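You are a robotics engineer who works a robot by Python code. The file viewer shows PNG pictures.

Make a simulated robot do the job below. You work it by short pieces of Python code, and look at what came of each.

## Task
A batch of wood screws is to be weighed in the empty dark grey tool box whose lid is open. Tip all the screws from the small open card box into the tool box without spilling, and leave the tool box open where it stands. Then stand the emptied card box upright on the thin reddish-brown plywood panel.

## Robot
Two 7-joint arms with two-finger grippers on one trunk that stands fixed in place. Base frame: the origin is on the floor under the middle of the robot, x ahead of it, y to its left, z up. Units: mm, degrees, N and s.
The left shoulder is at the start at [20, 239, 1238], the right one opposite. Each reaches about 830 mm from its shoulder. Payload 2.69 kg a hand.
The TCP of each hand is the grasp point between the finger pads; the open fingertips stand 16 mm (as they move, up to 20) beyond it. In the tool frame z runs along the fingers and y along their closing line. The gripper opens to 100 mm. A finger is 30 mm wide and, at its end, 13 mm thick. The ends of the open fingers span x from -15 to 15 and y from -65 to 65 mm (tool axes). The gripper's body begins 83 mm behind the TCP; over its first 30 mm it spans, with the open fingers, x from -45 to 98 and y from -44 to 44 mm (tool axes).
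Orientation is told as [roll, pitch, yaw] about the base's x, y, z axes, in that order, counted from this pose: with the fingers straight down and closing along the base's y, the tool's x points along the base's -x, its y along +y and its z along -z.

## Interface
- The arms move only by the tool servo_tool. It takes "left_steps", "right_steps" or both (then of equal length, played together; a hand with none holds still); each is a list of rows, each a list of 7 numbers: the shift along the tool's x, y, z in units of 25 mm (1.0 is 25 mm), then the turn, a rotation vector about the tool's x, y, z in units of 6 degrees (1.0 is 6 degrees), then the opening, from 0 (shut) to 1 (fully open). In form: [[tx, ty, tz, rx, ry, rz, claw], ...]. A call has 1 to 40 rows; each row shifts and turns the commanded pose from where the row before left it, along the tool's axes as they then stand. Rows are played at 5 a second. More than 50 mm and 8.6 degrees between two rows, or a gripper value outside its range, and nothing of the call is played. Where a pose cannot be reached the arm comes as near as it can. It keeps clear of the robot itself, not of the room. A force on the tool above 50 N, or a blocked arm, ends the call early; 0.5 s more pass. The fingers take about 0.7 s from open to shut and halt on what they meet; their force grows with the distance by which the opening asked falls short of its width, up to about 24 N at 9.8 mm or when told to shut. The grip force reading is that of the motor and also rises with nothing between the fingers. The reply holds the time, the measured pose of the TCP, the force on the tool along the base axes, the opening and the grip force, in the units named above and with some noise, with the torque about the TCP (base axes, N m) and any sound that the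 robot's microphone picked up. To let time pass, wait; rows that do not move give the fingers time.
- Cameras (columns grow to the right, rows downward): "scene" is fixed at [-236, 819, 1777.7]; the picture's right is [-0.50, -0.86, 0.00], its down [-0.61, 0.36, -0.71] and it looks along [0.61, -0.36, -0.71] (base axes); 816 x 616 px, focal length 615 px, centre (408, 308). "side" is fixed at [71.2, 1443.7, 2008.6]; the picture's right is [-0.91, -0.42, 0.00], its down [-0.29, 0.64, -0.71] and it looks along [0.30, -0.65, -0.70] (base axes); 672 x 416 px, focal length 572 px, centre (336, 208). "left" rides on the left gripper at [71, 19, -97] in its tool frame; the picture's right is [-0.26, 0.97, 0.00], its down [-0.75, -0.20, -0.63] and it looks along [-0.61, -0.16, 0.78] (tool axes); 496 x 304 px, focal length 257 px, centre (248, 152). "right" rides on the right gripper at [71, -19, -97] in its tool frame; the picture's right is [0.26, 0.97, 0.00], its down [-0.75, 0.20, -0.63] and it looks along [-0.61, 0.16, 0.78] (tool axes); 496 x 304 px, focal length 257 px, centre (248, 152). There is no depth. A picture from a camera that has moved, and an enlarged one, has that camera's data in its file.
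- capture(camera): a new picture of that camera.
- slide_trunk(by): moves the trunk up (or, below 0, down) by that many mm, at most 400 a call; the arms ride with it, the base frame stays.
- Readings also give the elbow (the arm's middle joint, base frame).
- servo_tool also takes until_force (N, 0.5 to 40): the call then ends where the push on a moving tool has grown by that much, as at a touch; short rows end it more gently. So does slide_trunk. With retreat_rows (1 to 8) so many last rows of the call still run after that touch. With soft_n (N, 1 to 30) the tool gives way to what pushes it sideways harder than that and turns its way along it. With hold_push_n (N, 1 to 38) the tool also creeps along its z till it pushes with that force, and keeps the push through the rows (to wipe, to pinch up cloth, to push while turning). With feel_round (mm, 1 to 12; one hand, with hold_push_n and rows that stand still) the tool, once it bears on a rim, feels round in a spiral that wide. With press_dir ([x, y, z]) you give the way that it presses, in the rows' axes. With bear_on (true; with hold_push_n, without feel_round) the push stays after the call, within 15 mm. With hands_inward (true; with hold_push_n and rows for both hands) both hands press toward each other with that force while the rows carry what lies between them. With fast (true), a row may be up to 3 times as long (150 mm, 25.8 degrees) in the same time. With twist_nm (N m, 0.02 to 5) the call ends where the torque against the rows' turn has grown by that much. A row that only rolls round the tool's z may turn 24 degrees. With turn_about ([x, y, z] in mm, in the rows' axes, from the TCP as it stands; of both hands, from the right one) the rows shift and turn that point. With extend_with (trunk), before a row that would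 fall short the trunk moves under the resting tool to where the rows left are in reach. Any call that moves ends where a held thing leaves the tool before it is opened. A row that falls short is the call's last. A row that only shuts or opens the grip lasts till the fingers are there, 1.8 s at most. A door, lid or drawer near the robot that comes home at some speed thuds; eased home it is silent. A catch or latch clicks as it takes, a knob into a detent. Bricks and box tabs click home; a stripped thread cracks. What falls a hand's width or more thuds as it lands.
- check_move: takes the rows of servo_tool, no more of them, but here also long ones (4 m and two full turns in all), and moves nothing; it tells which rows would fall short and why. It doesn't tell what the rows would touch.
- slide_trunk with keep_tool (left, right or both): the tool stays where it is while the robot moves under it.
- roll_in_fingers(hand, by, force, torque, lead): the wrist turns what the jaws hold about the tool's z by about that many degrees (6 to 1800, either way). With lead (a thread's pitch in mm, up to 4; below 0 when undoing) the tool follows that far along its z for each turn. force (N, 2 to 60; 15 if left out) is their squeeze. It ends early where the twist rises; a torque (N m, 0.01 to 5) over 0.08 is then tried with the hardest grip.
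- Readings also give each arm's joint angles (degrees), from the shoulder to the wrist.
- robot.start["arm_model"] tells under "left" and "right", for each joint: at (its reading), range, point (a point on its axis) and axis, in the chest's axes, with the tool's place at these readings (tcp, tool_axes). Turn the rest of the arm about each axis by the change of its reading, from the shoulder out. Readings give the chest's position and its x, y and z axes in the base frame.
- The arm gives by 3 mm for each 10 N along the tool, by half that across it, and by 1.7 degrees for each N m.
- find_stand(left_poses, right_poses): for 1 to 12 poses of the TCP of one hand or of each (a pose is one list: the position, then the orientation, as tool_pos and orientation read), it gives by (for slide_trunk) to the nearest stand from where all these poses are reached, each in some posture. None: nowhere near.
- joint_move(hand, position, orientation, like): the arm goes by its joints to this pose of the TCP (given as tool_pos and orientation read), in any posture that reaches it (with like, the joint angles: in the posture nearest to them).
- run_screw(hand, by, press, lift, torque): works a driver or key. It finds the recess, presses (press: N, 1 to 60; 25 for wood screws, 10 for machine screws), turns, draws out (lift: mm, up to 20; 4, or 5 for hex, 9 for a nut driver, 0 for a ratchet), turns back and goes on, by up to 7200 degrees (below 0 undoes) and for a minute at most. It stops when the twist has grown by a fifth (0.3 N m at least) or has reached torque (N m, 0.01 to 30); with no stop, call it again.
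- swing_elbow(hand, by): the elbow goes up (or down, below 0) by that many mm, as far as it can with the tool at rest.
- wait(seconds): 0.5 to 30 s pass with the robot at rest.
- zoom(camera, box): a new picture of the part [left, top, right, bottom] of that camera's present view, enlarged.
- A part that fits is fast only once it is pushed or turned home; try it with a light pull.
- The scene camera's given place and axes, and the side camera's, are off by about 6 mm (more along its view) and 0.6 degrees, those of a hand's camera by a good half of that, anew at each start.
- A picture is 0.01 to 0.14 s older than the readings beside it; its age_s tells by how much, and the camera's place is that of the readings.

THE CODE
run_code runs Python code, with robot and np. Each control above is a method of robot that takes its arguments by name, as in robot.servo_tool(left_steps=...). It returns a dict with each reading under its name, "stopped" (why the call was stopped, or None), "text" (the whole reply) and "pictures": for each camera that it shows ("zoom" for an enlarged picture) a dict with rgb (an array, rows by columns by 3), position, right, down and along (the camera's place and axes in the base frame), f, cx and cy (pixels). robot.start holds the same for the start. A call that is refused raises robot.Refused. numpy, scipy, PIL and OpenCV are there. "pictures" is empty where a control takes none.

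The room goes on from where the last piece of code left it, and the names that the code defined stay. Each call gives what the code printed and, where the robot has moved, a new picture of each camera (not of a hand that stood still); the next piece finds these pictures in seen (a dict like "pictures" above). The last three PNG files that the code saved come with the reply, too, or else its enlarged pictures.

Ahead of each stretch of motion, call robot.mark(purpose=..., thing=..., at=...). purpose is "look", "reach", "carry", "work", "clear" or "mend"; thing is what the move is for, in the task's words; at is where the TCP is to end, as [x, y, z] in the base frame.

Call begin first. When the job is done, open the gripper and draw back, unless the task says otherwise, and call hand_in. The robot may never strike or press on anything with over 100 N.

Request:
begin()

```text
The code runs in /workdir/runs/start0.
time_s: 0.0
left_tool_pos: [360.0, 439.6, 1317.1]
left_orientation: [0.0, 0.0, 0.1]
left_ft_force: [-0.1, 0.2, -0.6]
left_ft_torque: [0.0, -0.02, -0.02]
left_opening: 100.1
left_grasp_force: 0.0
left_joint angles: [171.1, 1.3, -36.0, 92.3, 4.9, -79.0, -36.7]
left_elbow: [94.7, 264.2, 1554.7]
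right_tool_pos: [427.3, 57.9, 1357.3]
right_orientation: [-0.1, 0.0, 0.0]
right_ft_force: [0.6, 0.1, -0.1]
right_ft_torque: [0.0, 0.0, 0.0]
right_opening: 99.8
right_grasp_force: 0.0
right_joint angles: [151.5, -15.2, 42.5, 50.5, -9.6, -97.8, 42.5]
right_elbow: [180.7, -131.5, 1496.8]
trunk travel left (down, up): [-465.0, 225.0]
chest position: [20.8, 0.1, 1237.7]
chest axes: [[0.9999, -0.0001, -0.0172], [0.0001, 1.0, -0.0001], [0.0172, 0.0001, 0.9999]]
at 0 s; pictures: scene, right, left, side
```

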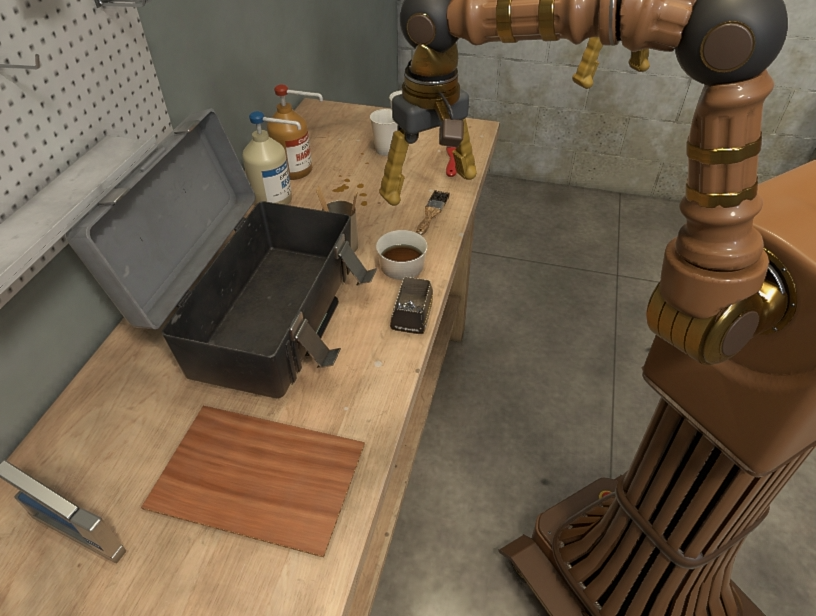

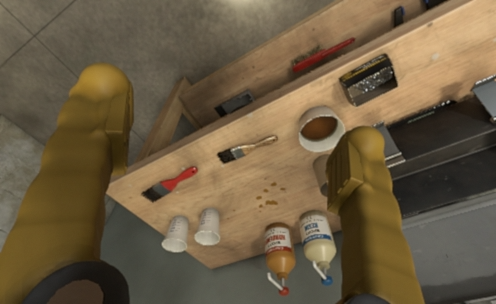

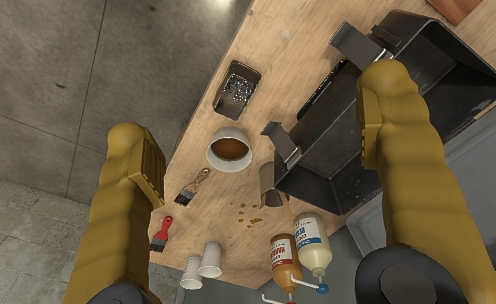

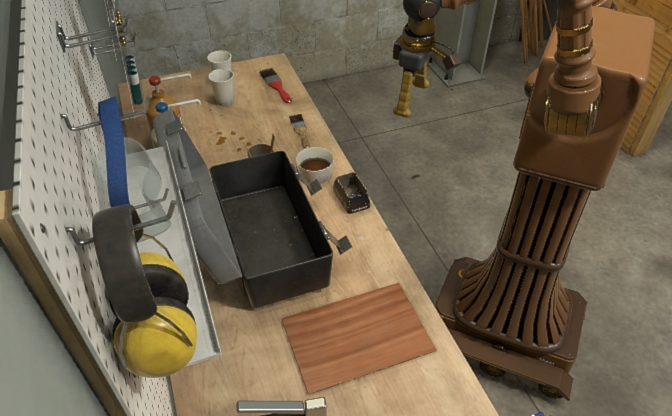

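```python
import json
print({k:(v if k not in('pictures','text') else None) for k,v in robot.start.items()})
for c,p in robot.start['pictures'].items():
    print(c,{k:(v.shape if k=='rgb' else v) for k,v in p.items()})
z1=robot.zoom(camera='scene',box=[360,250,470,350])
z2=robot.zoom(camera='left',box=[195,45,285,135])
z3=robot.zoom(camera='side',box=[315,160,395,225])
```

```text
{'stopped': None, 'text': None, 'time_s': 0.0, 'left_tool_pos': [360.0, 439.6, 1317.1], 'left_orientation': [0.0, 0.0, 0.1], 'left_ft_force': [-0.1, 0.2, -0.6], 'left_ft_torque': [0.0, -0.02, -0.02], 'left_opening': 100.1, 'left_grasp_force': 0.0, 'left_joint angles': [171.1, 1.3, -36.0, 92.3, 4.9, -79.0, -36.7], 'left_elbow': [94.7, 264.2, 1554.7], 'right_tool_pos': [427.3, 57.9, 1357.3], 'right_orientation': [-0.1, 0.0, 0.0], 'right_ft_force': [0.6, 0.1, -0.1], 'right_ft_torque': [0.0, 0.0, 0.0], 'right_opening': 99.8, 'right_grasp_force': 0.0, 'right_joint angles': [151.5, -15.2, 42.5, 50.5, -9.6, -97.8, 42.5], 'right_elbow': [180.7, -131.5, 1496.8], 'trunk travel left (down, up)': [-465.0, 225.0], 'chest position': [20.8, 0.1, 1237.7], 'chest axes': [[0.9999, -0.0001, -0.0172], [0.0001, 1.0, -0.0001], [0.0172, 0.0001, 0.9999]], 'pictures': None, 'arm_model': {'left': {'at': [171.09, 1.35, -35.99, 92.26, 4.94, -79.02, -36.7], 'range': [[-66.0, 170.0], [-23.0, 147.0], [-147.0, 147.0], [2.0, 144.0], [-164.0, 164.0], [-115.0, 115.0], [-172.0, 172.0]], 'point': [[-1.3, 169.7, 0.4], [-1.3, 238.7, 0.4], [12.0, 241.0, 96.2], [66.8, 263.7, 316.0], [147.3, 320.9, 329.5], [307.9, 439.5, 296.2], [309.8, 439.4, 241.3]], 'axis': [[0.0, -1.0, -0.0001], [-0.9905, 0.0, 0.1378], [-0.1378, -0.0235, -0.9902], [-0.5847, 0.8089, 0.0622], [-0.7934, -0.5861, 0.1642], [0.5971, -0.8018, 0.0228], [-0.035, 0.0024, 0.9994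]], 'slides': [False, False, False, False, False, False, False], 'tcp': [315.1, 439.0, 91.4], 'tool_axes': [[-0.9994, 0.0001, -0.035], [0.0002, 1.0, -0.0024], [0.035, -0.0024, -0.9994]]}, 'right': {'at': [151.54, -15.2, 42.47, 50.55, -9.59, -97.83, 42.54], 'range': [[-66.0, 170.0], [-23.0, 147.0], [-147.0, 147.0], [2.0, 144.0], [-164.0, 164.0], [-115.0, 115.0], [-172.0, 172.0]], 'point': [[-1.3, -169.9, 0.4], [-1.3, -238.9, 0.4], [41.8, -213.5, 83.2], [159.2, -135.1, 261.7], [227.6, -77.6, 305.9], [374.4, 57.9, 338.3], [376.3, 57.8, 283.3]], 'axis': [[0.0, -1.0, -0.0001], [0.8872, 0.0, -0.4614], [0.4452, 0.2621, 0.8562], [-0.6883, 0.7118, 0.14], [0.7252, 0.6697, 0.1601], [0.6753, -0.7371, 0.0247], [0.0345, -0.0019, -0.9994]], 'slides': [False, False, False, False, False, False, False], 'tcp': [381.5, 57.5, 133.4], 'tool_axes': [[-0.9994, 0.0004, -0.0345], [0.0005, 1.0, -0.0019], [0.0345, -0.0019, -0.9994]]}}}
scene {'position': array([-236. ,  819. , 1777.7]), 'right': array([-0.5032, -0.8641,  0.    ]), 'down': array([-0.6103,  0.3554, -0.708 ]), 'along': array([ 0.6118, -0.3563, -0.7062]), 'f': 615.0, 'cx': 408.0, 'cy': 308.0, 'age_s': 0.1, 'rgb': (616, 816, 3)}
right {'position': array([ 358.1,   39. , 1455.5]), 'right': array([-0.2573,  0.9663, -0.0014]), 'down': array([0.7505, 0.2008, 0.6297]), 'along': array([ 0.6087,  0.161 , -0.7769]), 'f': 257.2, 'cx': 248.0, 'cy': 152.0, 'age_s': 0.097, 'rgb': (304, 496, 3)}
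left {'position': array([ 290.6,  458.8, 1414.9]), 'right': array([ 0.2589,  0.9659, -0.0012]), 'down': array([ 0.7499, -0.2003,  0.6305]), 'along': array([ 0.6088, -0.1641, -0.7762]), 'f': 257.2, 'cx': 248.0, 'cy': 152.0, 'age_s': 0.124, 'rgb': (304, 496, 3)}
side {'position': array([  71.2, 1443.7, 2008.6]), 'right': array([-0.9082, -0.4186,  0.    ]), 'down': array([-0.2945,  0.6391, -0.7105]), 'along': array([ 0.2974, -0.6453, -0.7037]), 'f': 571.5, 'cx': 336.0, 'cy': 208.0, 'age_s': 0.121, 'rgb': (416, 672, 3)}
at 0 s; pictures: 002_zoom.png, 003_zoom.png, 004_zoom.png
```

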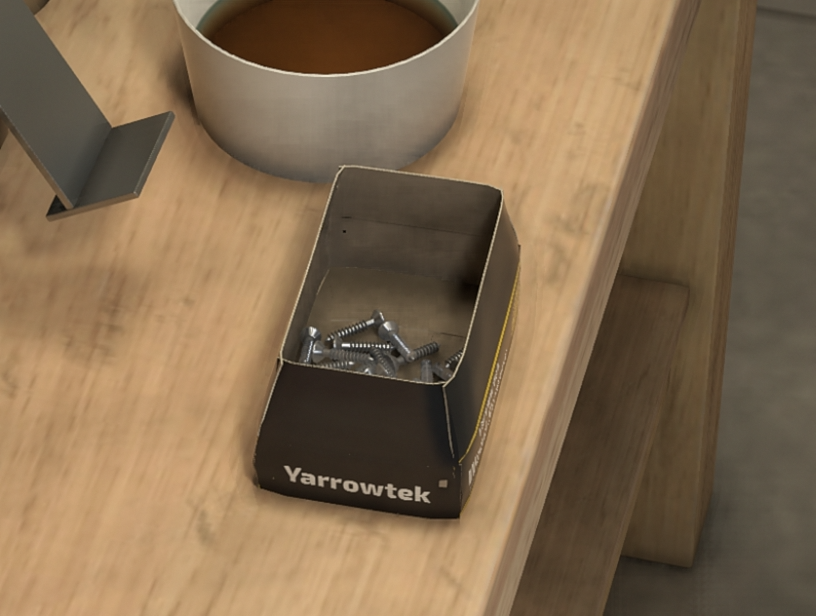

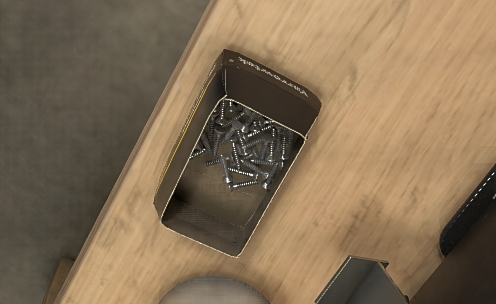

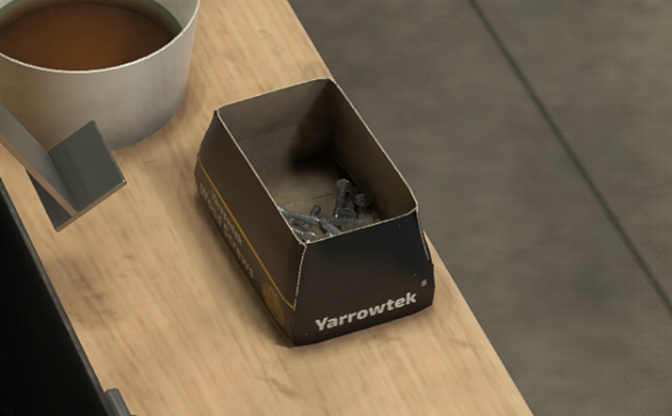

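```python
from PIL import Image
def ray(p,u,v):
    d=p['along']+p['right']*(u-p['cx'])/p['f']+p['down']*(v-p['cy'])/p['f']
    return np.array(p['position'],float),d/np.linalg.norm(d)
def tri(*obs):
    A=np.zeros((3,3));b=np.zeros(3)
    R=[ray(*o) for o in obs]
    for o,d in R:
        M=np.eye(3)-np.outer(d,d);A+=M;b+=M@o
    x=np.linalg.solve(A,b)
    return x.round(1),[round(float(np.linalg.norm((np.eye(3)-np.outer(d,d))@(x-o))),1) for o,d in R]
def onz(p,u,v,z):
    o,d=ray(p,u,v);return (o+d*(z-o[2])/d[2]).round(1)
def proj(p,X):
    d=np.array(X,float)-p['position'];z=d@p['along']
    return np.array([p['cx']+p['f']*(d@p['right'])/z,p['cy']+p['f']*(d@p['down'])/z])
Zs,Zl,Zd=[z['pictures']['zoom'] for z in(z1,z2,z3)]
for Z in (Zs,Zl,Zd): print({k:(v.shape if k=='rgb' else v) for k,v in Z.items()})
# rim corners
print('near(+y) -x',tri((Zs,445,384),(Zl,225,96),(Zd,416,208)))
print('near(+y) +x',tri((Zs,280,359),(Zl,306,136),(Zd,304,244)))
print('far -x',tri((Zs,501,189),(Zl,162,223),(Zd,329,78)))
print('far +x',tri((Zs,342,166),(Zl,238,257),(Zd,217,110)))
print('bot near -x',tri((Zs,460,518),(Zl,223,49),(Zd,434,305)))
print('bot near +x',tri((Zs,258,487),(Zl,321,98),(Zd,293,346)))
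a=robot.zoom(camera='scene',box=[130,170,400,410])
b=robot.zoom(camera='side',box=[180,120,400,320])
c=robot.zoom(camera='right',box=[320,40,420,120])
```

```text
{'position': array([-236. ,  819. , 1777.7]), 'right': array([-0.5032, -0.8641,  0.    ]), 'down': array([-0.6103,  0.3554, -0.708 ]), 'along': array([ 0.6118, -0.3563, -0.7062]), 'f': 3788.2, 'cx': 364.9, 'cy': 357.3, 'age_s': 0.1, 'rgb': (616, 816, 3)}
{'position': array([ 290.6,  458.8, 1414.9]), 'right': array([ 0.2589,  0.9659, -0.0012]), 'down': array([ 0.7499, -0.2003,  0.6305]), 'along': array([ 0.6088, -0.1641, -0.7762]), 'f': 868.6, 'cx': 275.0, 'cy': 361.4, 'age_s': 0.124, 'rgb': (304, 496, 3)}
{'position': array([  71.2, 1443.7, 2008.6]), 'right': array([-0.9082, -0.4186,  0.    ]), 'down': array([-0.2945,  0.6391, -0.7105]), 'along': array([ 0.2974, -0.6453, -0.7037]), 'f': 3657.4, 'cx': 214.4, 'cy': 307.2, 'age_s': 0.121, 'rgb': (416, 672, 3)}
near(+y) -x (array([466.4, 381.4, 945.1]), [2.9, 1.2, 2.5])
near(+y) +x (array([501.7, 419.8, 944.1]), [2.4, 1.0, 1.8])
far -x (array([533.3, 320.1, 945.5]), [2.7, 1.4, 2.1])
far +x (array([569.9, 358.5, 944.2]), [2.5, 1.0, 1.9])
bot near -x (array([457.4, 380.2, 891.1]), [2.6, 2.2, 1.8])
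bot near +x (array([501.8, 429.8, 892.1]), [3.2, 2.3, 2.0])
at 0 s; pictures: 005_zoom.png, 006_zoom.png, 007_zoom.png
```

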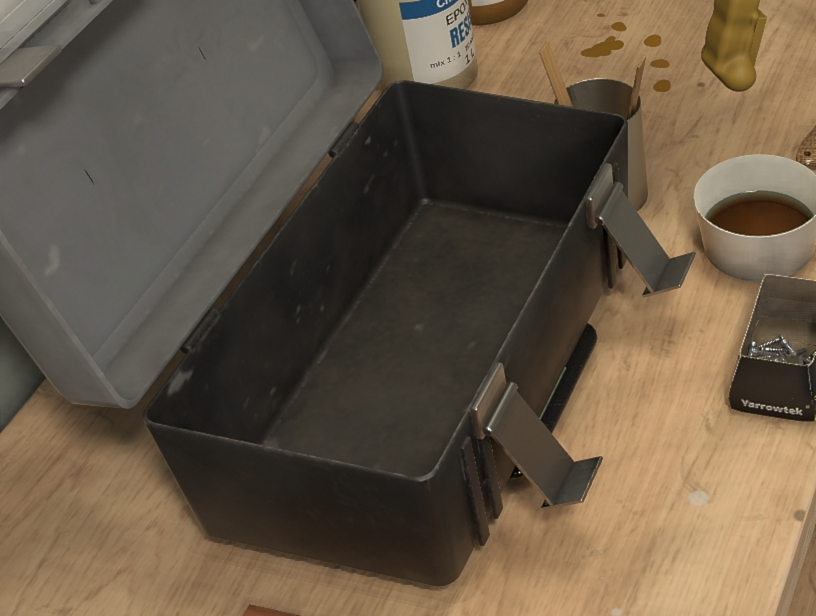

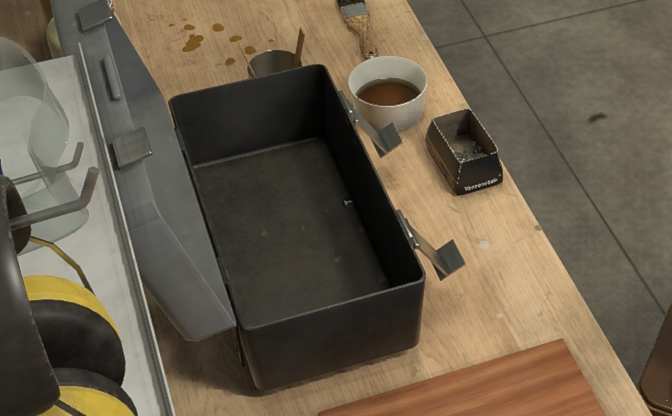

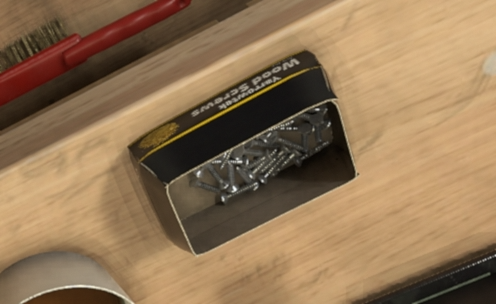

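```python
A,B,C=[z['pictures']['zoom'] for z in(a,b,c)]
S0=robot.start['pictures']
print('tb near front',tri((A,430,478),(B,424,279)))
print('tb near back',tri((A,147,418),(B,243,329)))
print('tb far front',tri((A,626,119),(B,324,65)))
print('tb far back',tri((A,397,82),(B,169,98)))
print('tb bottom near front',tri((A,452,585),(B,417,346)))
print('tb bottom near back',tri((A,208,538),(B,258,390)))
print('tb floor far back',tri((A,425,202),(B,194,167)))
print('latch1',tri((A,602,457),(B,453,240)),tri((A,584,502),(B,465,264)))
print('latch2',tri((A,694,252),(B,392,123)),tri((A,681,287),(B,402,142)))
for s,d in [((203,406),(282,319)),((364,442),(399,283)),((324,555),(436,350)),((142,508),(308,392))]:
    print('ply',tri((S0['scene'],*s),(S0['side'],*d)))
print('bowl',tri((A,759,196),(B,387,81)))
print('rim from right', [tri((Zs,*s),(Zl,*l),(Zd,*d),(C,*r)) for s,l,d,r in [((445,384),(225,96),(416,208),(336,99)),((280,359),(306,136),(304,244),(356,175)),((501,189),(162,223),(329,78),(166,184)),((342,166),(238,257),(217,110),(194,254))]])
d1=robot.zoom(camera='side',box=[270,195,330,240])
d2=robot.zoom(camera='left',box=[250,0,496,200])
d3=robot.zoom(camera='scene',box=[385,270,440,340])
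```

```text
tb near front (array([ 431.9,  680.3, 1024.1]), [1.0, 1.0])
tb near back (array([ 576.1,  820.3, 1021.3]), [1.3, 1.3])
tb far front (array([ 701.9,  408.7, 1029.1]), [2.1, 2.1])
tb far back (array([ 851.5,  544.2, 1022.9]), [3.4, 3.4])
tb bottom near front (array([441.5, 680.7, 901.5]), [0.5, 0.5])
tb bottom near back (array([576.6, 811.5, 895.4]), [4.7, 4.7])
tb floor far back (array([831.2, 546.2, 911.4]), [3.5, 3.5])
latch1 (array([451. , 557.4, 955.6]), [1.5, 1.5]) (array([423.3, 584.5, 952.8]), [1.9, 1.9])
latch2 (array([609.5, 400.2, 955.7]), [2.2, 2.2]) (array([582. , 426.3, 953. ]), [2.9, 2.9])
ply (array([502.6, 805.9, 892.4]), [1.0, 1.0])
ply (array([292.1, 596.2, 896.1]), [0.7, 0.7])
ply (array([153.9, 733.4, 891.2]), [0.3, 0.3])
ply (array([364.7, 943.6, 890.8]), [3.1, 3.1])
bowl (array([661. , 311.4, 941.2]), [3.3, 3.3])
rim from right [(array([469.8, 377.2, 937.9]), [2.2, 3.6, 4.4, 2.8]), (array([505.5, 415.7, 936.6]), [2.2, 3.6, 4.1, 3.2]), (array([538.4, 314.1, 936.6]), [2.1, 4.1, 4.4, 3.0]), (array([575. , 353.2, 935.9]), [2.2, 3.9, 4.2, 3.2])]
at 0 s; pictures: 008_zoom.png, 009_zoom.png, 010_zoom.png
```

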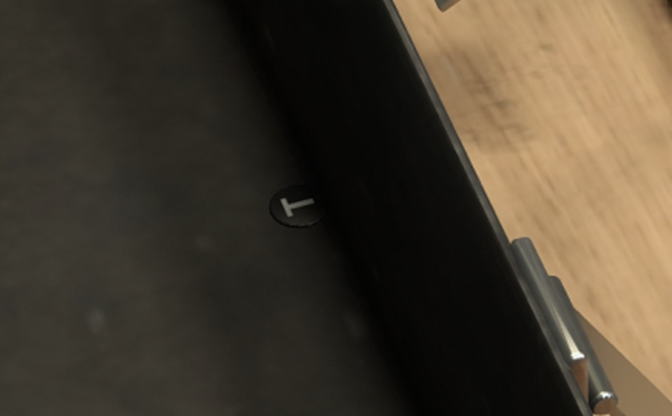

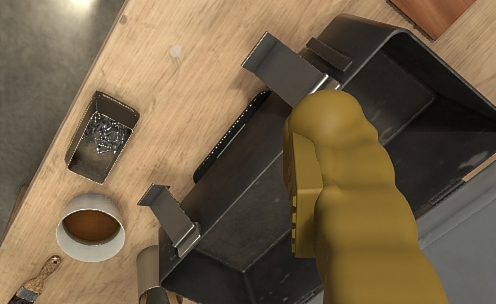

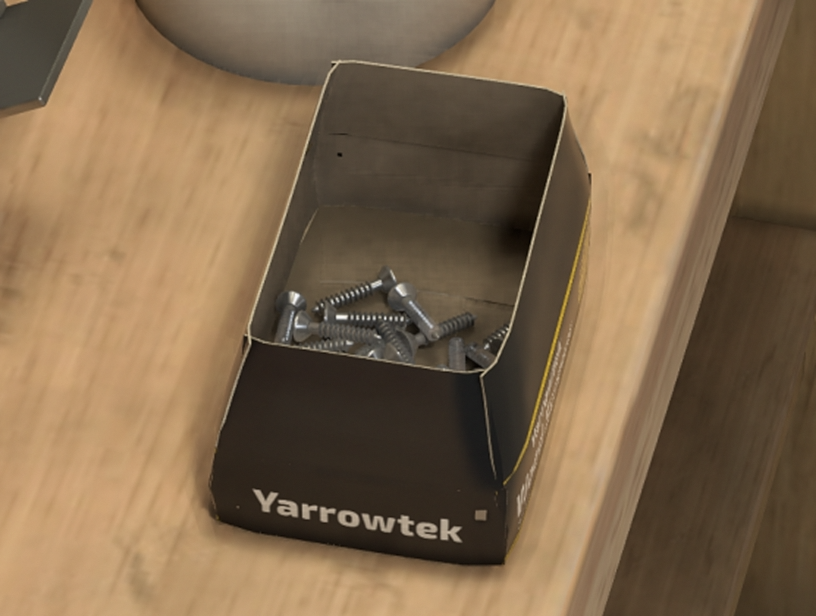

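```python
def Z(cam,box,name=None,scale=None):
    p=robot.zoom(camera=cam,box=box)['pictures']['zoom']
    return p
def save(p,name,s=2):
    im=Image.fromarray(np.asarray(p['rgb']).astype(np.uint8)); im.resize((im.width*s,im.height*s),Image.LANCZOS).save(name)
Zr2=Z('right',[330,48,405,112]); Zl2=Z('left',[200,52,275,128]); Zd2=Z('side',[322,168,382,218])
save(Zr2,'r.png');save(Zl2,'l.png');save(Zd2,'d.png')
```

```text
at 0 s; pictures: r.png, l.png, d.png
```

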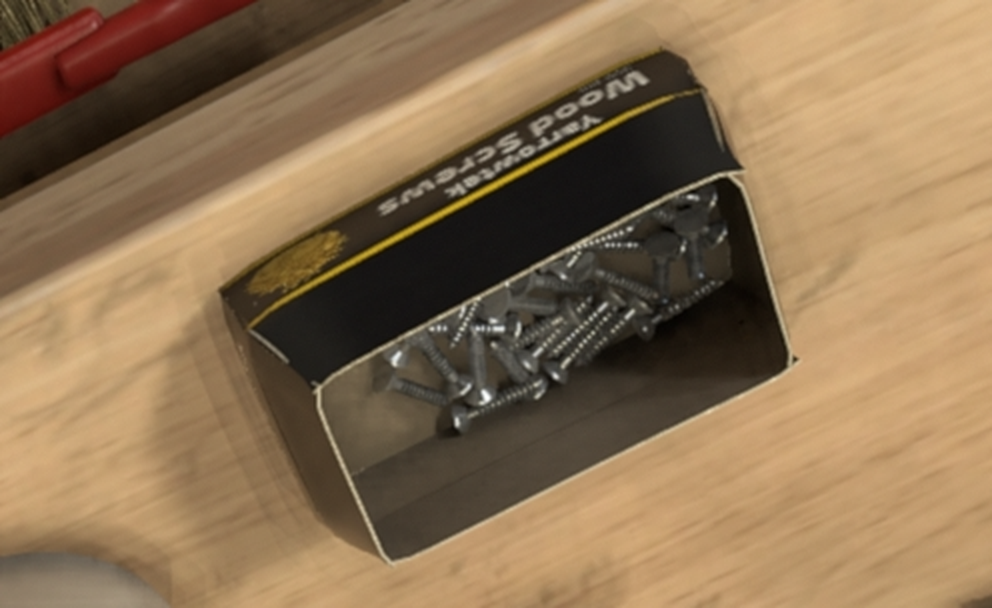

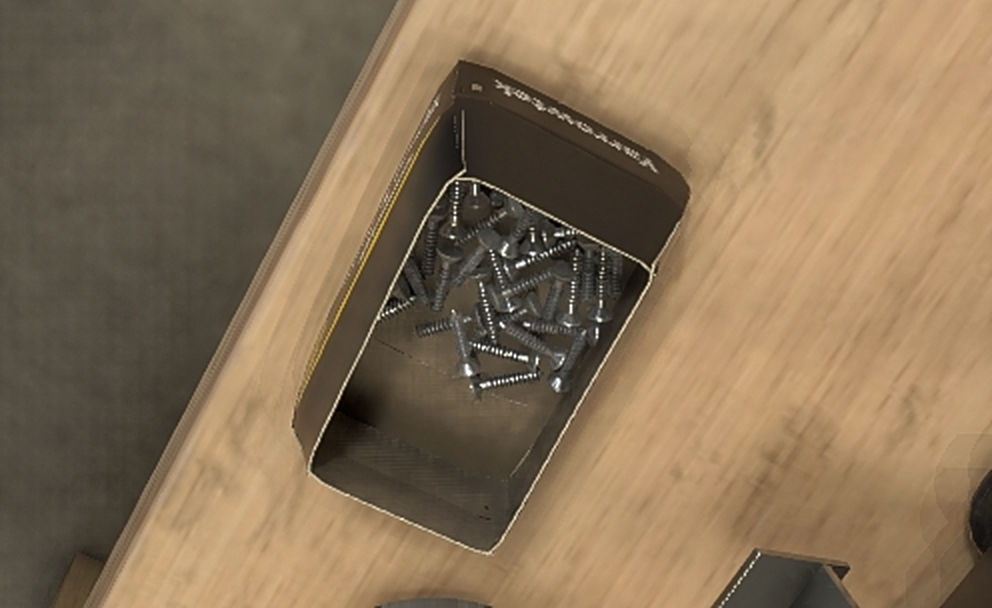

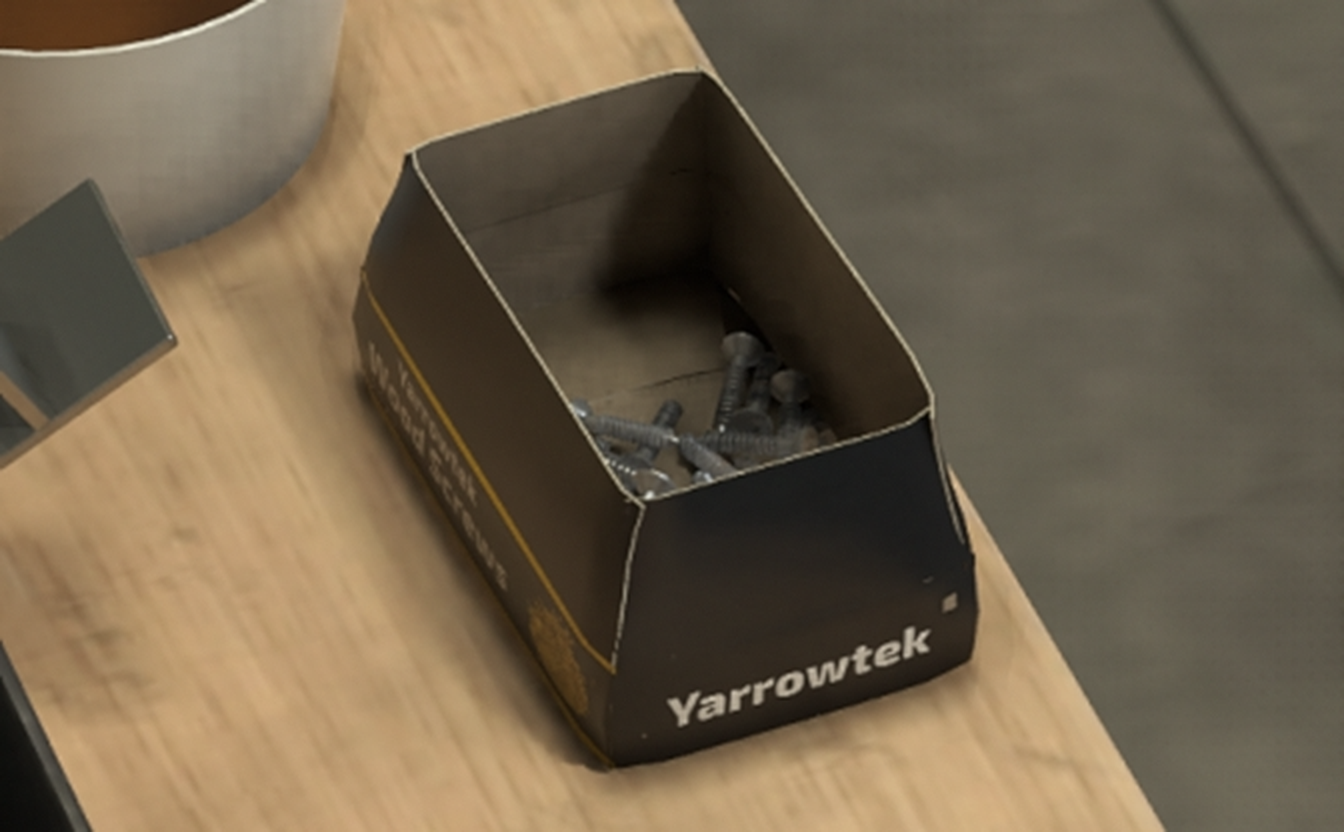

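```python
from scipy.optimize import least_squares
from scipy.spatial.transform import Rotation as Rot, Slerp
Zs2=d3['pictures']['zoom']; Zl3=d2['pictures']['zoom']
h=lambda u,v:(u/2,v/2)
OBS={
'r_nf':[('scene',Zs2,483,374),('left',Zl2,*h(462,176)),('side',Zd2,*h(931,410)),('right',Zr2,*h(738,173))],
'r_nb':[('scene',Zs2,248,337),('left',Zl2,*h(653,270)),('side',Zd2,*h(642,503)),('right',Zr2,*h(793,362))],
'r_ff':[('scene',Zs2,564,95),('left',Zl2,*h(309,472)),('side',Zd2,*h(702,69)),('right',Zr2,*h(318,388))],
'r_fb':[('scene',Zs2,335,62),('left',Zl2,*h(491,553)),('side',Zd2,*h(413,152)),('right',Zr2,*h(390,563))],
'b_nf':[('scene',Zs2,503,564),('left',Zl2,*h(460,60)),('side',Zd2,*h(971,660)),('right',Zr2,*h(662,48))],
'b_nb':[('scene',Zs2,215,521),('side',Zd2,*h(612,768))],
'y_nf':[('scene',Zs2,504,484),('right',Zr2,*h(704,90))],
'y_ff':[('scene',Zs2,590,200),('right',Zr2,*h(250,326))],
'sq':[('scene',Zs2,481,515),('left',Zl2,*h(477,87)),('side',Zd2,*h(950,602))],
'b_ff':[('right',Zr2,*h(220,292)),('left',Zl2,*h(293,424))],
'y_nb':[('side',Zd2,*h(613,670)),('scene',Zs2,221,438)],
'l1a':[('scene',A,602,457),('side',B,453,240),('left',Zl3,241,67)],
'l1b':[('scene',A,584,502),('side',B,465,264),('left',Zl3,267,32)],
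'l2a':[('scene',A,694,252),('side',B,392,123),('left',Zl3,137,203)],
'l2b':[('scene',A,681,287),('side',B,402,142),('left',Zl3,153,183)],
'tb_nf':[('scene',A,430,478),('side',B,424,279),('left',Zl3,402,29)],
'tb_nb':[('scene',A,147,418),('side',B,243,329)],
'tb_ff':[('scene',A,626,119),('side',B,324,65)],
'tb_fb':[('scene',A,397,82),('side',B,169,98)],
'knot':[('scene',A,698,498),('side',B,484,245),('left',Zl3,177,51)],
}
for i,(s,d) in enumerate([((203,406),(282,319)),((364,442),(399,283)),((324,555),(436,350)),((142,508),(308,392))]):
    OBS['ply%d'%i]=[('scene',S0['scene'],*s),('side',S0['side'],*d)]
cams=['scene','side','left','right']
def corr(p,e):
    M=np.array([p['right'],p['down'],p['along']]).T
    M2=M@Rot.from_rotvec(np.radians(e[3:])).as_matrix()
    q=dict(p);q['position']=p['position']+M@e[:3];q['right'],q['down'],q['along']=M2.T
    return q
def BA(OBS,extra=None):
    names=list(OBS);X0=[tri(*[o[1:] for o in OBS[n]])[0] for n in names]
    sig={'scene':[4,4,7,.4,.4,.4],'side':[4,4,7,.4,.4,.4],'left':[2,2,3,.25,.25,.25],'right':[2,2,3,.25,.25,.25]}
    def f(x):
        E={c:x[6*i:6*i+6] for i,c in enumerate(cams)};X=x[24:].reshape(-1,3);r=[]
        for c in cams:r+=list(E[c]/sig[c])
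        for n,P in zip(names,X):
            for c,p,u,v in OBS[n]:
                q=corr(p,E[c]);dist=np.linalg.norm(P-q['position'])
                s=max(1.5,0.7*p['f']/dist)
                r+=list((proj(q,P)-[u,v])/s)
        if extra: r+=extra(dict(zip(names,X)))
        return np.array(r)
    s=least_squares(f,np.r_[np.zeros(24),np.ravel(X0)],loss='soft_l1')
    return {c:s.x[6*i:6*i+6] for i,c in enumerate(cams)},dict(zip(names,s.x[24:].reshape(-1,3))),s
def ex(P):
    z=[P['ply%d'%i][2] for i in range(4)]
    return list((np.array(z)-np.mean(z))/1.0)+[(P['l1a'][2]-P['l2a'][2])/1,(P['r_nf'][2]-P['r_ff'][2])/1.5,(P['r_nb'][2]-P['r_ff'][2])/1.5,(P['knot'][2]-P['b_nf'][2])/1]
E,P,s=BA(OBS,ex)
np.set_printoptions(precision=2,suppress=True)
print(E,s.cost)
for n in P:print(n,P[n])
cb=np.mean([P[k] for k in('r_nf','r_nb','r_ff','r_fb')],0);ax=P['r_ff']+P['r_fb']-P['r_nf']-P['r_nb'];az=np.degrees(np.arctan2(ax[1],ax[0]));print(cb,az)
Rb=Rot.from_euler('z',az,degrees=True).as_matrix()
for n in P:print(n,Rb.T@(P[n]-cb))
```

```text
{'scene': array([-1.55,  0.32, -3.22,  0.03,  0.05,  0.09]), 'side': array([-0.3 , -0.74,  0.5 , -0.22, -0.13, -0.01]), 'left': array([-0.89, -0.46,  0.83, -0.  , -0.07, -0.22]), 'right': array([ 0.38,  0.48, -0.16, -0.09,  0.05,  0.08])} 21.270494039532164
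r_nf [471.78 378.   934.87]
r_nb [507.   416.84 934.52]
r_ff [540.08 314.97 934.53]
r_fb [576.66 354.58 934.15]
b_nf [462.25 377.88 881.65]
b_nb [506.18 427.61 882.64]
y_nf [463.28 377.5  906.81]
y_ff [539.22 308.17 899.23]
sq [464.81 382.34 897.98]
b_ff [540.91 304.07 889.87]
y_nb [507.84 424.81 904.51]
l1a [457.19 556.21 947.22]
l1b [427.35 585.01 946.78]
l2a [615.8  397.71 947.24]
l2b [586.43 425.77 946.4 ]
tb_nf [ 434.11  682.48 1022.01]
tb_nb [ 579.78  822.34 1017.96]
tb_ff [ 708.3   407.01 1022.7 ]
tb_fb [ 857.76  544.22 1017.19]
knot [440.2  492.04 881.53]
ply0 [506.83 807.83 887.08]
ply1 [296.62 595.57 887.09]
ply2 [155.76 735.24 887.02]
ply3 [366.84 947.1  887.06]
[523.88 366.1  934.52] -42.24457432761528
r_nf [-46.57 -26.22   0.35]
r_nb [-46.61  26.22   0.  ]
r_ff [ 46.36 -26.96   0.01]
r_fb [46.82 26.96 -0.37]
b_nf [-53.54 -32.72 -52.86]
b_nb [-54.46  33.64 -51.87]
y_nf [-52.53 -32.3  -27.7 ]
y_ff [ 50.3  -32.58 -35.28]
sq [-54.65 -27.69 -36.53]
b_ff [ 54.31 -34.47 -44.64]
y_nb [-51.35  32.68 -30.01]
l1a [-177.18   95.9    12.7 ]
l1b [-218.63   97.16   12.27]
l2a [46.79 85.2  12.73]
l2b [ 6.19 86.22 11.88]
tb_nf [-279.16  173.86   87.5 ]
tb_nb [-265.35  375.32   83.45]
tb_ff [109.02 154.27  88.18]
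tb_fb [127.41 356.33  82.68]
knot [-146.62   36.97  -52.98]
ply0 [-309.6   315.53  -47.44]
ply1 [-322.5    17.09  -47.42]
ply2 [-520.68   25.78  -47.49]
ply3 [-506.86  324.53  -47.45]
at 0 s; pictures: none, as the robot has not moved
```

```python
AM=robot.start['arm_model']['left']
q0=np.array(AM['at']);PT=np.array(AM['point']);AX=np.array(AM['axis']);AX=AX/np.linalg.norm(AX,axis=1)[:,None];RG=np.array(AM['range'])
print(np.array(AM['tool_axes']))
R0=np.diag([-1.,1,-1])
def ori2R(o): return Rot.from_euler('xyz',o,degrees=True).as_matrix()@R0
def R2ori(R): return Rot.from_matrix(R@R0.T).as_euler('xyz',degrees=True)
CP=np.array(robot.start['chest position']);CA=np.array(robot.start['chest axes']).T
def fk(q,cp=CP,ca=CA):
    R=np.eye(3);t=np.zeros(3);pts=[]
    for i in range(7):
        pts.append(R@PT[i]+t)
        Ri=Rot.from_rotvec(AX[i]*np.radians(q[i]-q0[i])).as_matrix()
        t=R@(PT[i]-Ri@PT[i])+t;R=R@Ri
    return cp+ca@(R@AM['tcp']+t),ca@R@np.array(AM['tool_axes']).T,[cp+ca@p for p in pts]
p,R,pts=fk(q0);print(p,R,np.array(pts))
def toolR(az,dip,roll=0):
    # z points to azimuth az, dip below the horizon; camera side up at roll 0
    a,d=np.radians([az,dip]);z=np.array([np.cos(a)*np.cos(d),np.sin(a)*np.cos(d),-np.sin(d)])
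    x=np.array([np.cos(a)*np.sin(d),np.sin(a)*np.sin(d),np.cos(d)])
    return np.array([x,np.cross(z,x),z]).T@Rot.from_euler('z',roll,degrees=True).as_matrix()
def ik(p,R,qs,w=0.02,cp=CP):
    def f(q):
        pp,RR,_=fk(q,cp);return np.r_[pp-p,np.degrees(Rot.from_matrix(RR@R.T).as_rotvec())*3,w*(q-qs)]
    s=least_squares(f,np.clip(qs,RG[:,0]+.1,RG[:,1]-.1),bounds=(RG[:,0],RG[:,1]));return s.x,np.linalg.norm(s.fun[:6])
def rows_from(p,R,poses,claws):
    rows=[]
    for (pn,Rn),c in zip(poses,claws):
        rows.append([*(R.T@(pn-p)/25),*(np.degrees(Rot.from_matrix(R.T@Rn).as_rotvec())/6),float(c)]);p,R=pn,Rn
    return [[float(x) for x in r] for r in rows]
def sm(t): return t*t*(3-2*t)
ea=Rb[:,0];eb=Rb[:,1]
DIP=30
Rg=toolR(az,DIP);pg=np.array([cb[0],cb[1],883+29.])-8*ea
ppre=pg-Rg[:,2]*105+np.array([0,0,15])
p_s=np.array(robot.start['left_tool_pos']);R_s=ori2R(robot.start['left_orientation'])
print(pg,ppre,R2ori(Rg),np.degrees(Rot.from_matrix(R_s.T@Rg).as_rotvec()))
N=26
sl=Slerp([0,1],Rot.from_matrix([R_s,Rg]))
poses=[(p_s+(ppre-p_s)*t,sl(t).as_matrix()) for t in np.linspace(0,1,N+1)[1:]]
q=q0.copy()
for i,(p,R) in enumerate(poses+[(pg,Rg)]):
    q,e=ik(p,R,q)
    if i%3==0 or i>=N-1:print(i,q.round(),round(e,1),fk(q)[2][3].round(),fk(q)[2][5].round())
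r=robot.check_move(left_steps=rows_from(p_s,R_s,poses+[(pg,Rg)],[1]*(N+1)));print(r['text'])
```

```text
[[-1.    0.   -0.04]
 [ 0.    1.   -0.  ]
 [ 0.04 -0.   -1.  ]]
[ 337.48  439.08 1323.63] [[-1.    0.    0.02]
 [ 0.    1.   -0.  ]
 [-0.02 -0.   -1.  ]] [[  19.52  169.8  1238.11]
 [  19.53  238.8  1238.1 ]
 [  34.48  241.11 1333.66]
 [  93.05  263.82 1552.49]
 [ 173.78  321.02 1564.6 ]
 [ 333.81  439.6  1528.53]
 [ 334.76  439.49 1473.6 ]]
[517.96 371.48 912.  ] [450.64 432.61 979.5 ] [  0.    60.   137.76] [  70.46   27.29 -122.05]
0 [165.   3. -36.  88.   8. -80. -32.] 0.0 [ 126.  275. 1542.] [ 367.  449. 1509.]
3 [159.   7. -37.  87.  15. -82. -22.] 0.0 [ 153.  296. 1527.] [ 382.  479. 1466.]
6 [154.  11. -38.  87.  22. -82. -13.] 0.0 [ 176.  320. 1510.] [ 390.  508. 1419.]
9 [150.  16. -38.  87.  29. -81.  -4.] 0.0 [ 193.  344. 1490.] [ 390.  534. 1368.]
12 [145.  21. -38.  88.  37. -78.   4.] 0.0 [ 206.  369. 1468.] [ 383.  554. 1314.]
15 [141.  25. -37.  90.  46. -75.  11.] 0.0 [ 215.  393. 1445.] [ 371.  568. 1259.]
18 [137.  30. -34.  91.  55. -71.  16.] 0.0 [ 220.  417. 1420.] [ 356.  573. 1204.]
21 [133.  36. -31.  93.  64. -66.  20.] 0.0 [ 222.  439. 1392.] [ 340.  570. 1150.]
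24 [128.  41. -25.  95.  74. -61.  23.] 0.0 [ 222.  459. 1362.] [ 324.  558. 1098.]
25 [126.  43. -23.  96.  78. -59.  23.] 0.0 [ 222.  465. 1351.] [ 319.  552. 1082.]
26 [107.  36.  -7.  85.  89. -55.  22.] 0.0 [ 277.  429. 1286.] [ 387.  491. 1015.]
every row is in reach
at 0 s; pictures: scene, side
```

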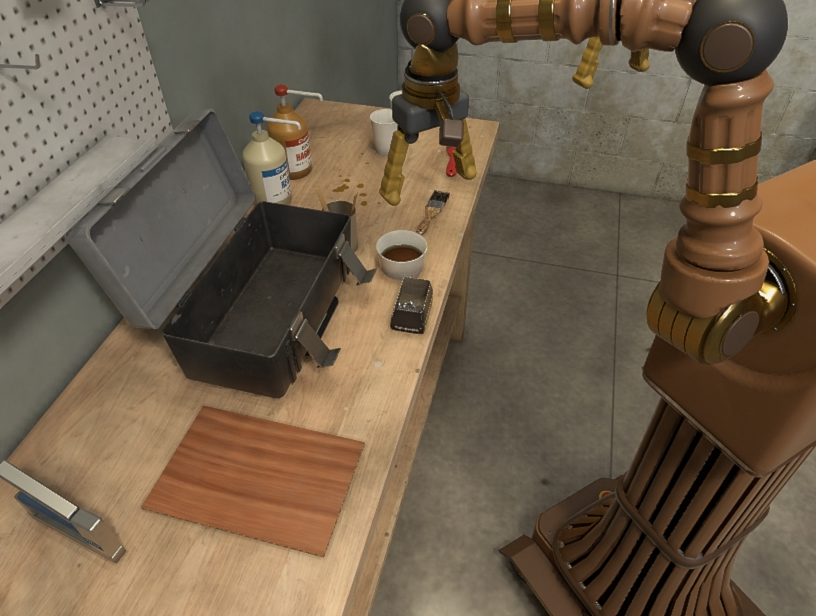

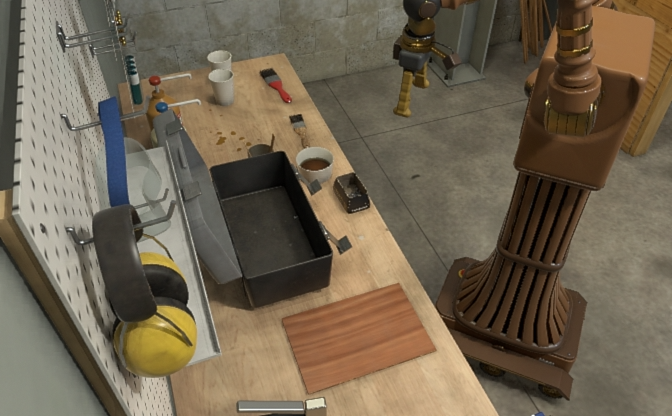

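```python
CA2=Rot.from_euler('y',0.035).as_matrix();CP2=p_s-CA2@np.array(AM['tcp']);print(CP2)
fk.__defaults__=(CP2,CA2);ik.__defaults__=(0.02,CP2)
tbc=np.mean([P[k] for k in('tb_nf','tb_nb','tb_ff','tb_fb')],0);t1=P['tb_ff']+P['tb_fb']-P['tb_nf']-P['tb_nb'];t1[2]=0;t1/=np.linalg.norm(t1);t2=np.cross([0,0,1],t1)
print(tbc,t1,t2)
TB=lambda X:np.array([(X-tbc)@t1,(X-tbc)@t2,X[2]])
Tb=onz(corr(d1['pictures']['zoom'],E['side']),297,207,905);print('T',Tb,TB(Tb))
lid1=tri((corr(S0['scene'],E['scene']),212,110),(corr(S0['side'],E['side']),157,115));print('lid',lid1,TB(lid1[0]))
lid2=tri((corr(A,E['scene']),25,67),(corr(B,E['side']),131,147));print('lid',lid2,TB(lid2[0]))
plc=np.mean([P['ply%d'%i] for i in range(4)],0);print(plc)
def path(keys,n):
    out=[]
    for (a,b,m) in zip(keys[:-1],keys[1:],n):
        for t in np.linspace(0,1,m+1)[1:]:
            k=np.array(a)+(np.array(b)-np.array(a))*t;out.append((k[:3],toolR(*k[3:])))
    return out
qg=q.copy();qg,_=ik(pg,Rg,qg)
for azp in (20,35):
  for sg in (1,-1):
    pp=tbc-t1*20-t2*15
    keys=[[*pg,az,30,0],[pg[0]-10,pg[1]+10,1080,az+15,30,0],[pp[0],pp[1],1110,azp,20,sg*40],[pp[0],pp[1],1130,azp,5,sg*175],[pp[0]-80,pp[1]+10,1130,azp,20,sg*80],[plc[0]+30,plc[1]-30,1080,azp,30,0],[plc[0],plc[1],916,azp,30,0]]
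    ps=path(keys,[4,4,4,4,4,2]);q=qg.copy();print(azp,sg)
    for i,(p,R) in enumerate(ps):
        q,e=ik(p,R,q)
        if i%4==3 or i==len(ps)-1:print('  ',i,q.round(),round(e,1),fk(q)[2][3].round(),fk(q)[2][5].round())
    allp=poses[4::5]+[poses[-1],(pg,Rg)]+ps
    try:print(robot.check_move(left_steps=rows_from(p_s,R_s,allp,[1]*len(allp)))['text'])
    except robot.Refused as e:print(e)
```

```text
[  41.89    0.6  1236.78]
[ 644.99  614.01 1019.97] [ 0.71 -0.71  0.  ] [ 0.71  0.71 -0.  ]
T [621.3 517.8 905. ] [ 51.39 -84.72 905.  ]
lid (array([ 955.5,  581. , 1186.7]), [5.0, 5.0]) [ 242.66  196.53 1186.7 ]
lid (array([ 684.2,  810. , 1227.7]), [0.2, 0.2]) [-111.07  166.17 1227.7 ]
[331.51 771.43 887.06]
20 1
   3 [146.  30. -24. 115. 100. -45.  22.] 0.0 [ 218.  412. 1446.] [ 350.  463. 1183.]
   7 [126.  24. -31.  81. 146. -37.  -5.] 0.0 [ 292.  385. 1380.] [ 439.  552. 1180.]
   11 [ 116.   17.  -40.   83.  164.  -58. -137.] 0.0 [ 325.  349. 1346.] [ 428.  548. 1148.]
   15 [152.  46. -25.  97. 147. -30. -82.] 0.0 [ 167.  479. 1414.] [ 359.  562. 1200.]
   19 [170.  53. -60.  93.  98. -34.  37.] 0.0 [  88.  512. 1405.] [ 195.  681. 1183.]
   21 [166.  81. -55.  73.  91. -34.  28.] 0.0 [  63.  562. 1257.] [ 165.  711. 1019.]
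every row is in reach
20 -1
   3 [146.  30. -24. 115. 100. -45.  22.] 0.0 [ 218.  412. 1446.] [ 350.  463. 1183.]
   7 [133.  38. -16.  81. 149. -28.  50.] 0.0 [ 247.  443. 1382.] [ 439.  552. 1180.]
   11 [119.  72.  35.  83. 155. -31. 129.] 0.0 [ 156.  540. 1272.] [ 428.  548. 1148.]
   15 [153.  47. -24.  97. 148. -30.  76.] 0.0 [ 163.  483. 1411.] [ 359.  562. 1200.]
   19 [152.  46. -61.  93. 107. -48.  41.] 0.0 [ 152.  490. 1409.] [ 195.  681. 1183.]
   21 [141.  77. -39.  73.  99. -41.  29.] 0.0 [  94.  557. 1265.] [ 165.  711. 1019.]
every row is in reach
35 1
   3 [146.  30. -24. 115. 100. -45.  22.] 0.0 [ 218.  412. 1446.] [ 350.  463. 1183.]
   7 [109.   1. -54.  83. 164. -34.  24.] 0.1 [ 352.  268. 1322.] [ 463.  507. 1180.]
   11 [  41.   10. -147.   84.  164.  -37.    5.] 17.7 [ 261.  314. 1012.] [ 468.  482. 1147.]
   15 [113.  -1. -61. 101. 160. -49. -14.] 0.0 [ 346.  257. 1343.] [ 383.  517. 1200.]
   19 [143.  37. -58. 101. 131. -47.  39.] 0.0 [ 202.  455. 1417.] [ 216.  640. 1183.]
   21 [118.  60. -36.  83. 136. -50.  26.] 0.0 [ 180.  528. 1282.] [ 186.  670. 1019.]
left hand would fall short: row 16, 17, 18, 19, 20, 21, 22, 23 (row 16: joint 5 at its end (1 is at the shoulder); short by 1.0 mm and 4.0 degrees; another posture of the arm reaches the last pose; with extend_with the robot looks for a place from which the rows are in reach)
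35 -1
   3 [146.  30. -24. 115. 100. -45.  22.] 0.0 [ 218.  412. 1446.] [ 350.  463. 1183.]
   7 [110.   1. -54.  83. 164. -34. 104.] 0.2 [ 351.  269. 1323.] [ 463.  507. 1180.]
   11 [ 37.  63. 147.  85. 164. -45.  78.] 11.2 [ 156.  519. 1123.] [ 454.  498. 1132.]
   15 [104.  -6. -70. 101. 160. -52. 160.] 0.0 [ 359.  235. 1298.] [ 382.  517. 1200.]
   19 [ 74.  17. -90. 101. 164. -87. 100.] 0.0 [ 327.  364. 1152.] [ 216.  640. 1183.]
   21 [ 77.  31. -56.  83. 164. -73.  68.] 0.0 [ 292.  428. 1160.] [ 186.  670. 1019.]
left hand would fall short: row 16, 17, 18, 19, 20, 21, 22, 23 (row 16: joint 5, 7 at its end (1 is at the shoulder); short by 1.0 mm and 7.0 degrees; another posture of the arm reaches the last pose; with extend_with the robot looks for a place from which the rows are in reach)
at 0 s; pictures: scene, side
```

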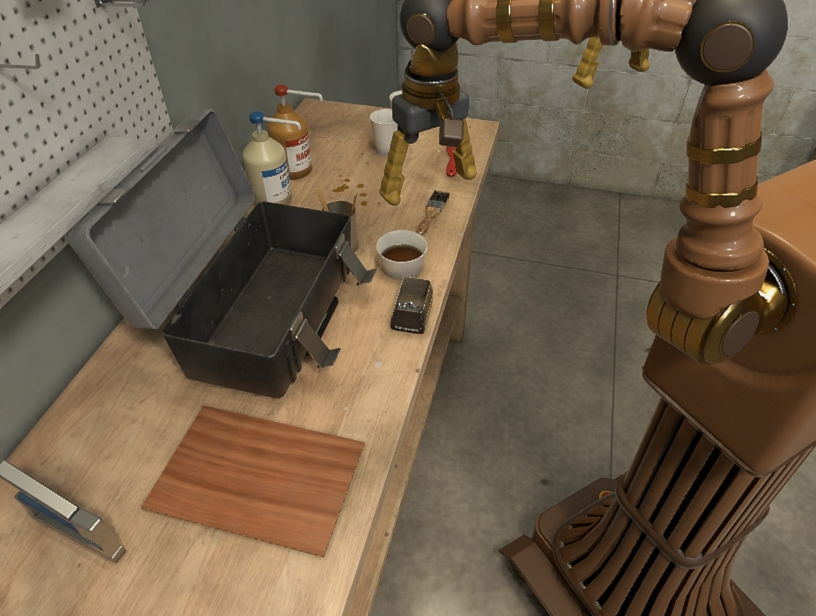

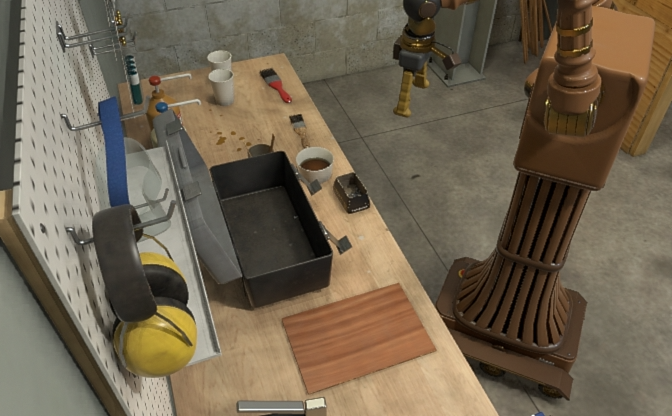

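```python
def trap(n,r=0.2):
    t=(np.arange(n)+.5)/n;v=np.minimum(1,np.minimum(t,1-t)/r+0.1);return np.cumsum(v)/v.sum()
def brief(r):
    print({k:r[k] for k in r if k.startswith('left') or k in('stopped','time_s','chest position') or 'sound' in k})
ts=trap(21)
poses=[(p_s+(ppre-p_s)*t,sl(min(t,1)).as_matrix()) for t in ts]
rows=rows_from(p_s,R_s,poses,1-0.06*ts)
print(np.abs(rows).max(0),max(np.linalg.norm(r[3:6])*6 for r in rows))
robot.mark(purpose='reach',thing='small open card box',at=[float(x) for x in ppre])
r=robot.servo_tool(left_steps=rows);print(r['text'])
pc,Rc=poses[-1]
```

```text
[0.56 0.09 0.75 0.67 0.26 1.16 1.  ] 8.151591478726267
time_s: 5.5
left_tool_pos: [450.0, 430.8, 979.3]
left_orientation: [0.6, 60.1, 138.2]
left_ft_force: [0.0, 0.1, -0.5]
left_ft_torque: [0.0, 0.0, 0.01]
left_opening: 94.4
left_grasp_force: 0.1
left_joint angles: [127.9, 40.8, -27.6, 99.8, 80.6, -62.9, 19.7]
left_elbow: [222.1, 459.8, 1361.8]
right_tool_pos: [426.9, 57.9, 1357.2]
right_orientation: [-0.2, 0.1, 0.0]
right_ft_force: [-0.1, 0.5, 0.5]
right_ft_torque: [0.0, -0.03, -0.03]
right_opening: 99.8
right_grasp_force: 0.1
right_joint angles: [151.5, -15.2, 42.4, 50.5, -9.5, -97.9, 42.5]
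right_elbow: [180.7, -131.5, 1496.8]
left joints allow a turn about the tool's z of: [250.0, -150.0]
trunk travel left (down, up): [-465.0, 225.0]
chest position: [20.7, 0.1, 1237.6]
chest axes: [[0.9999, -0.0001, -0.0172], [0.0001, 1.0, -0.0001], [0.0172, 0.0001, 0.9999]]
at 5 s; pictures: scene, left, side
```

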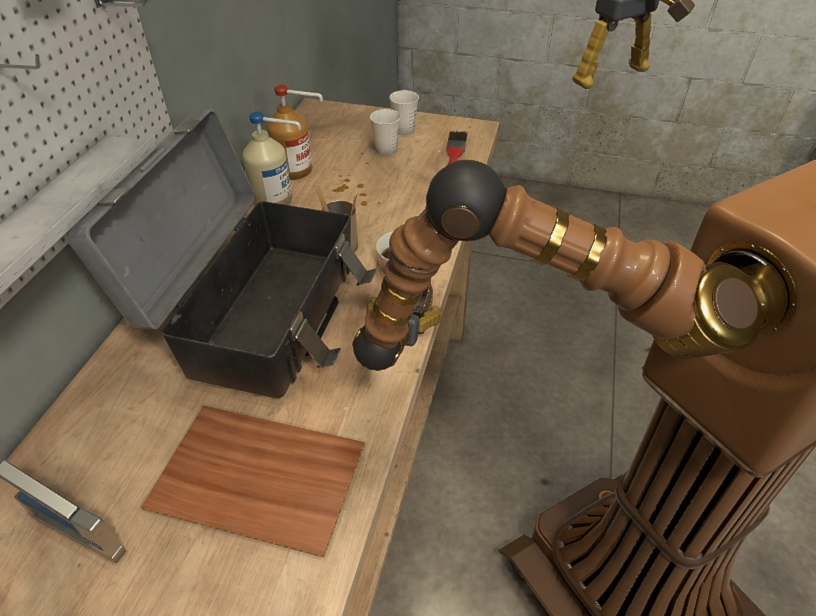

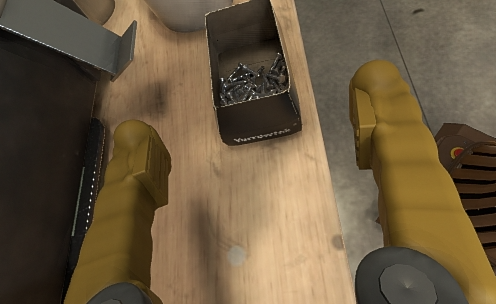

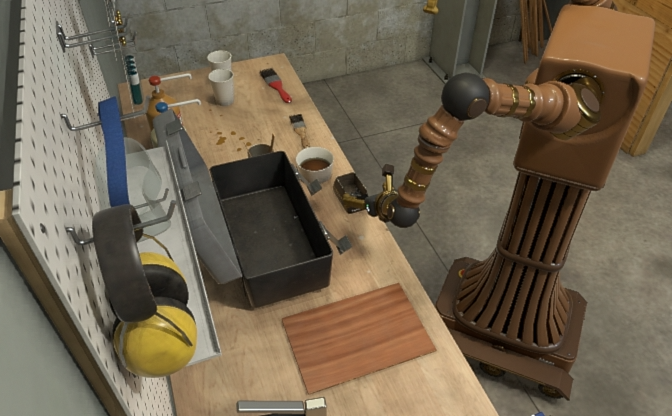

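```python
L1=seen['left']
La=Z('left',[170,0,340,160]);Lb=Z('left',[190,220,360,304]);Lc=Z('left',[90,0,190,90])
def overlay(p,names,cam,name,s=2):
    from PIL import ImageDraw
    im=Image.fromarray(np.asarray(p['rgb']).astype(np.uint8));im=im.resize((im.width*s,im.height*s),Image.LANCZOS);d=ImageDraw.Draw(im)
    q=corr(p,E[cam])
    for n in names:
        X=P[n] if isinstance(n,str) else n
        u,v=proj(q,X)*s;d.ellipse([u-2,v-2,u+2,v+2],fill='red')
        if isinstance(n,str):print(n,round(u),round(v))
    im.save(name)
overlay(La,['r_nf','r_nb','r_ff','r_fb','b_nf','b_nb','sq','y_nf'],'left','a.png',3)
overlay(Lb,['knot'],'left','b.png');overlay(Lc,['l2a','l2b'],'left','c.png')
```

```text
r_nf 934 530
r_nb 526 627
r_ff 822 -6
r_fb 473 98
b_nf 1012 750
b_nb 594 840
sq 975 717
y_nf 1002 668
knot 271 335
l2a 478 160
l2b 463 422
at 5 s; pictures: a.png, b.png, c.png
```

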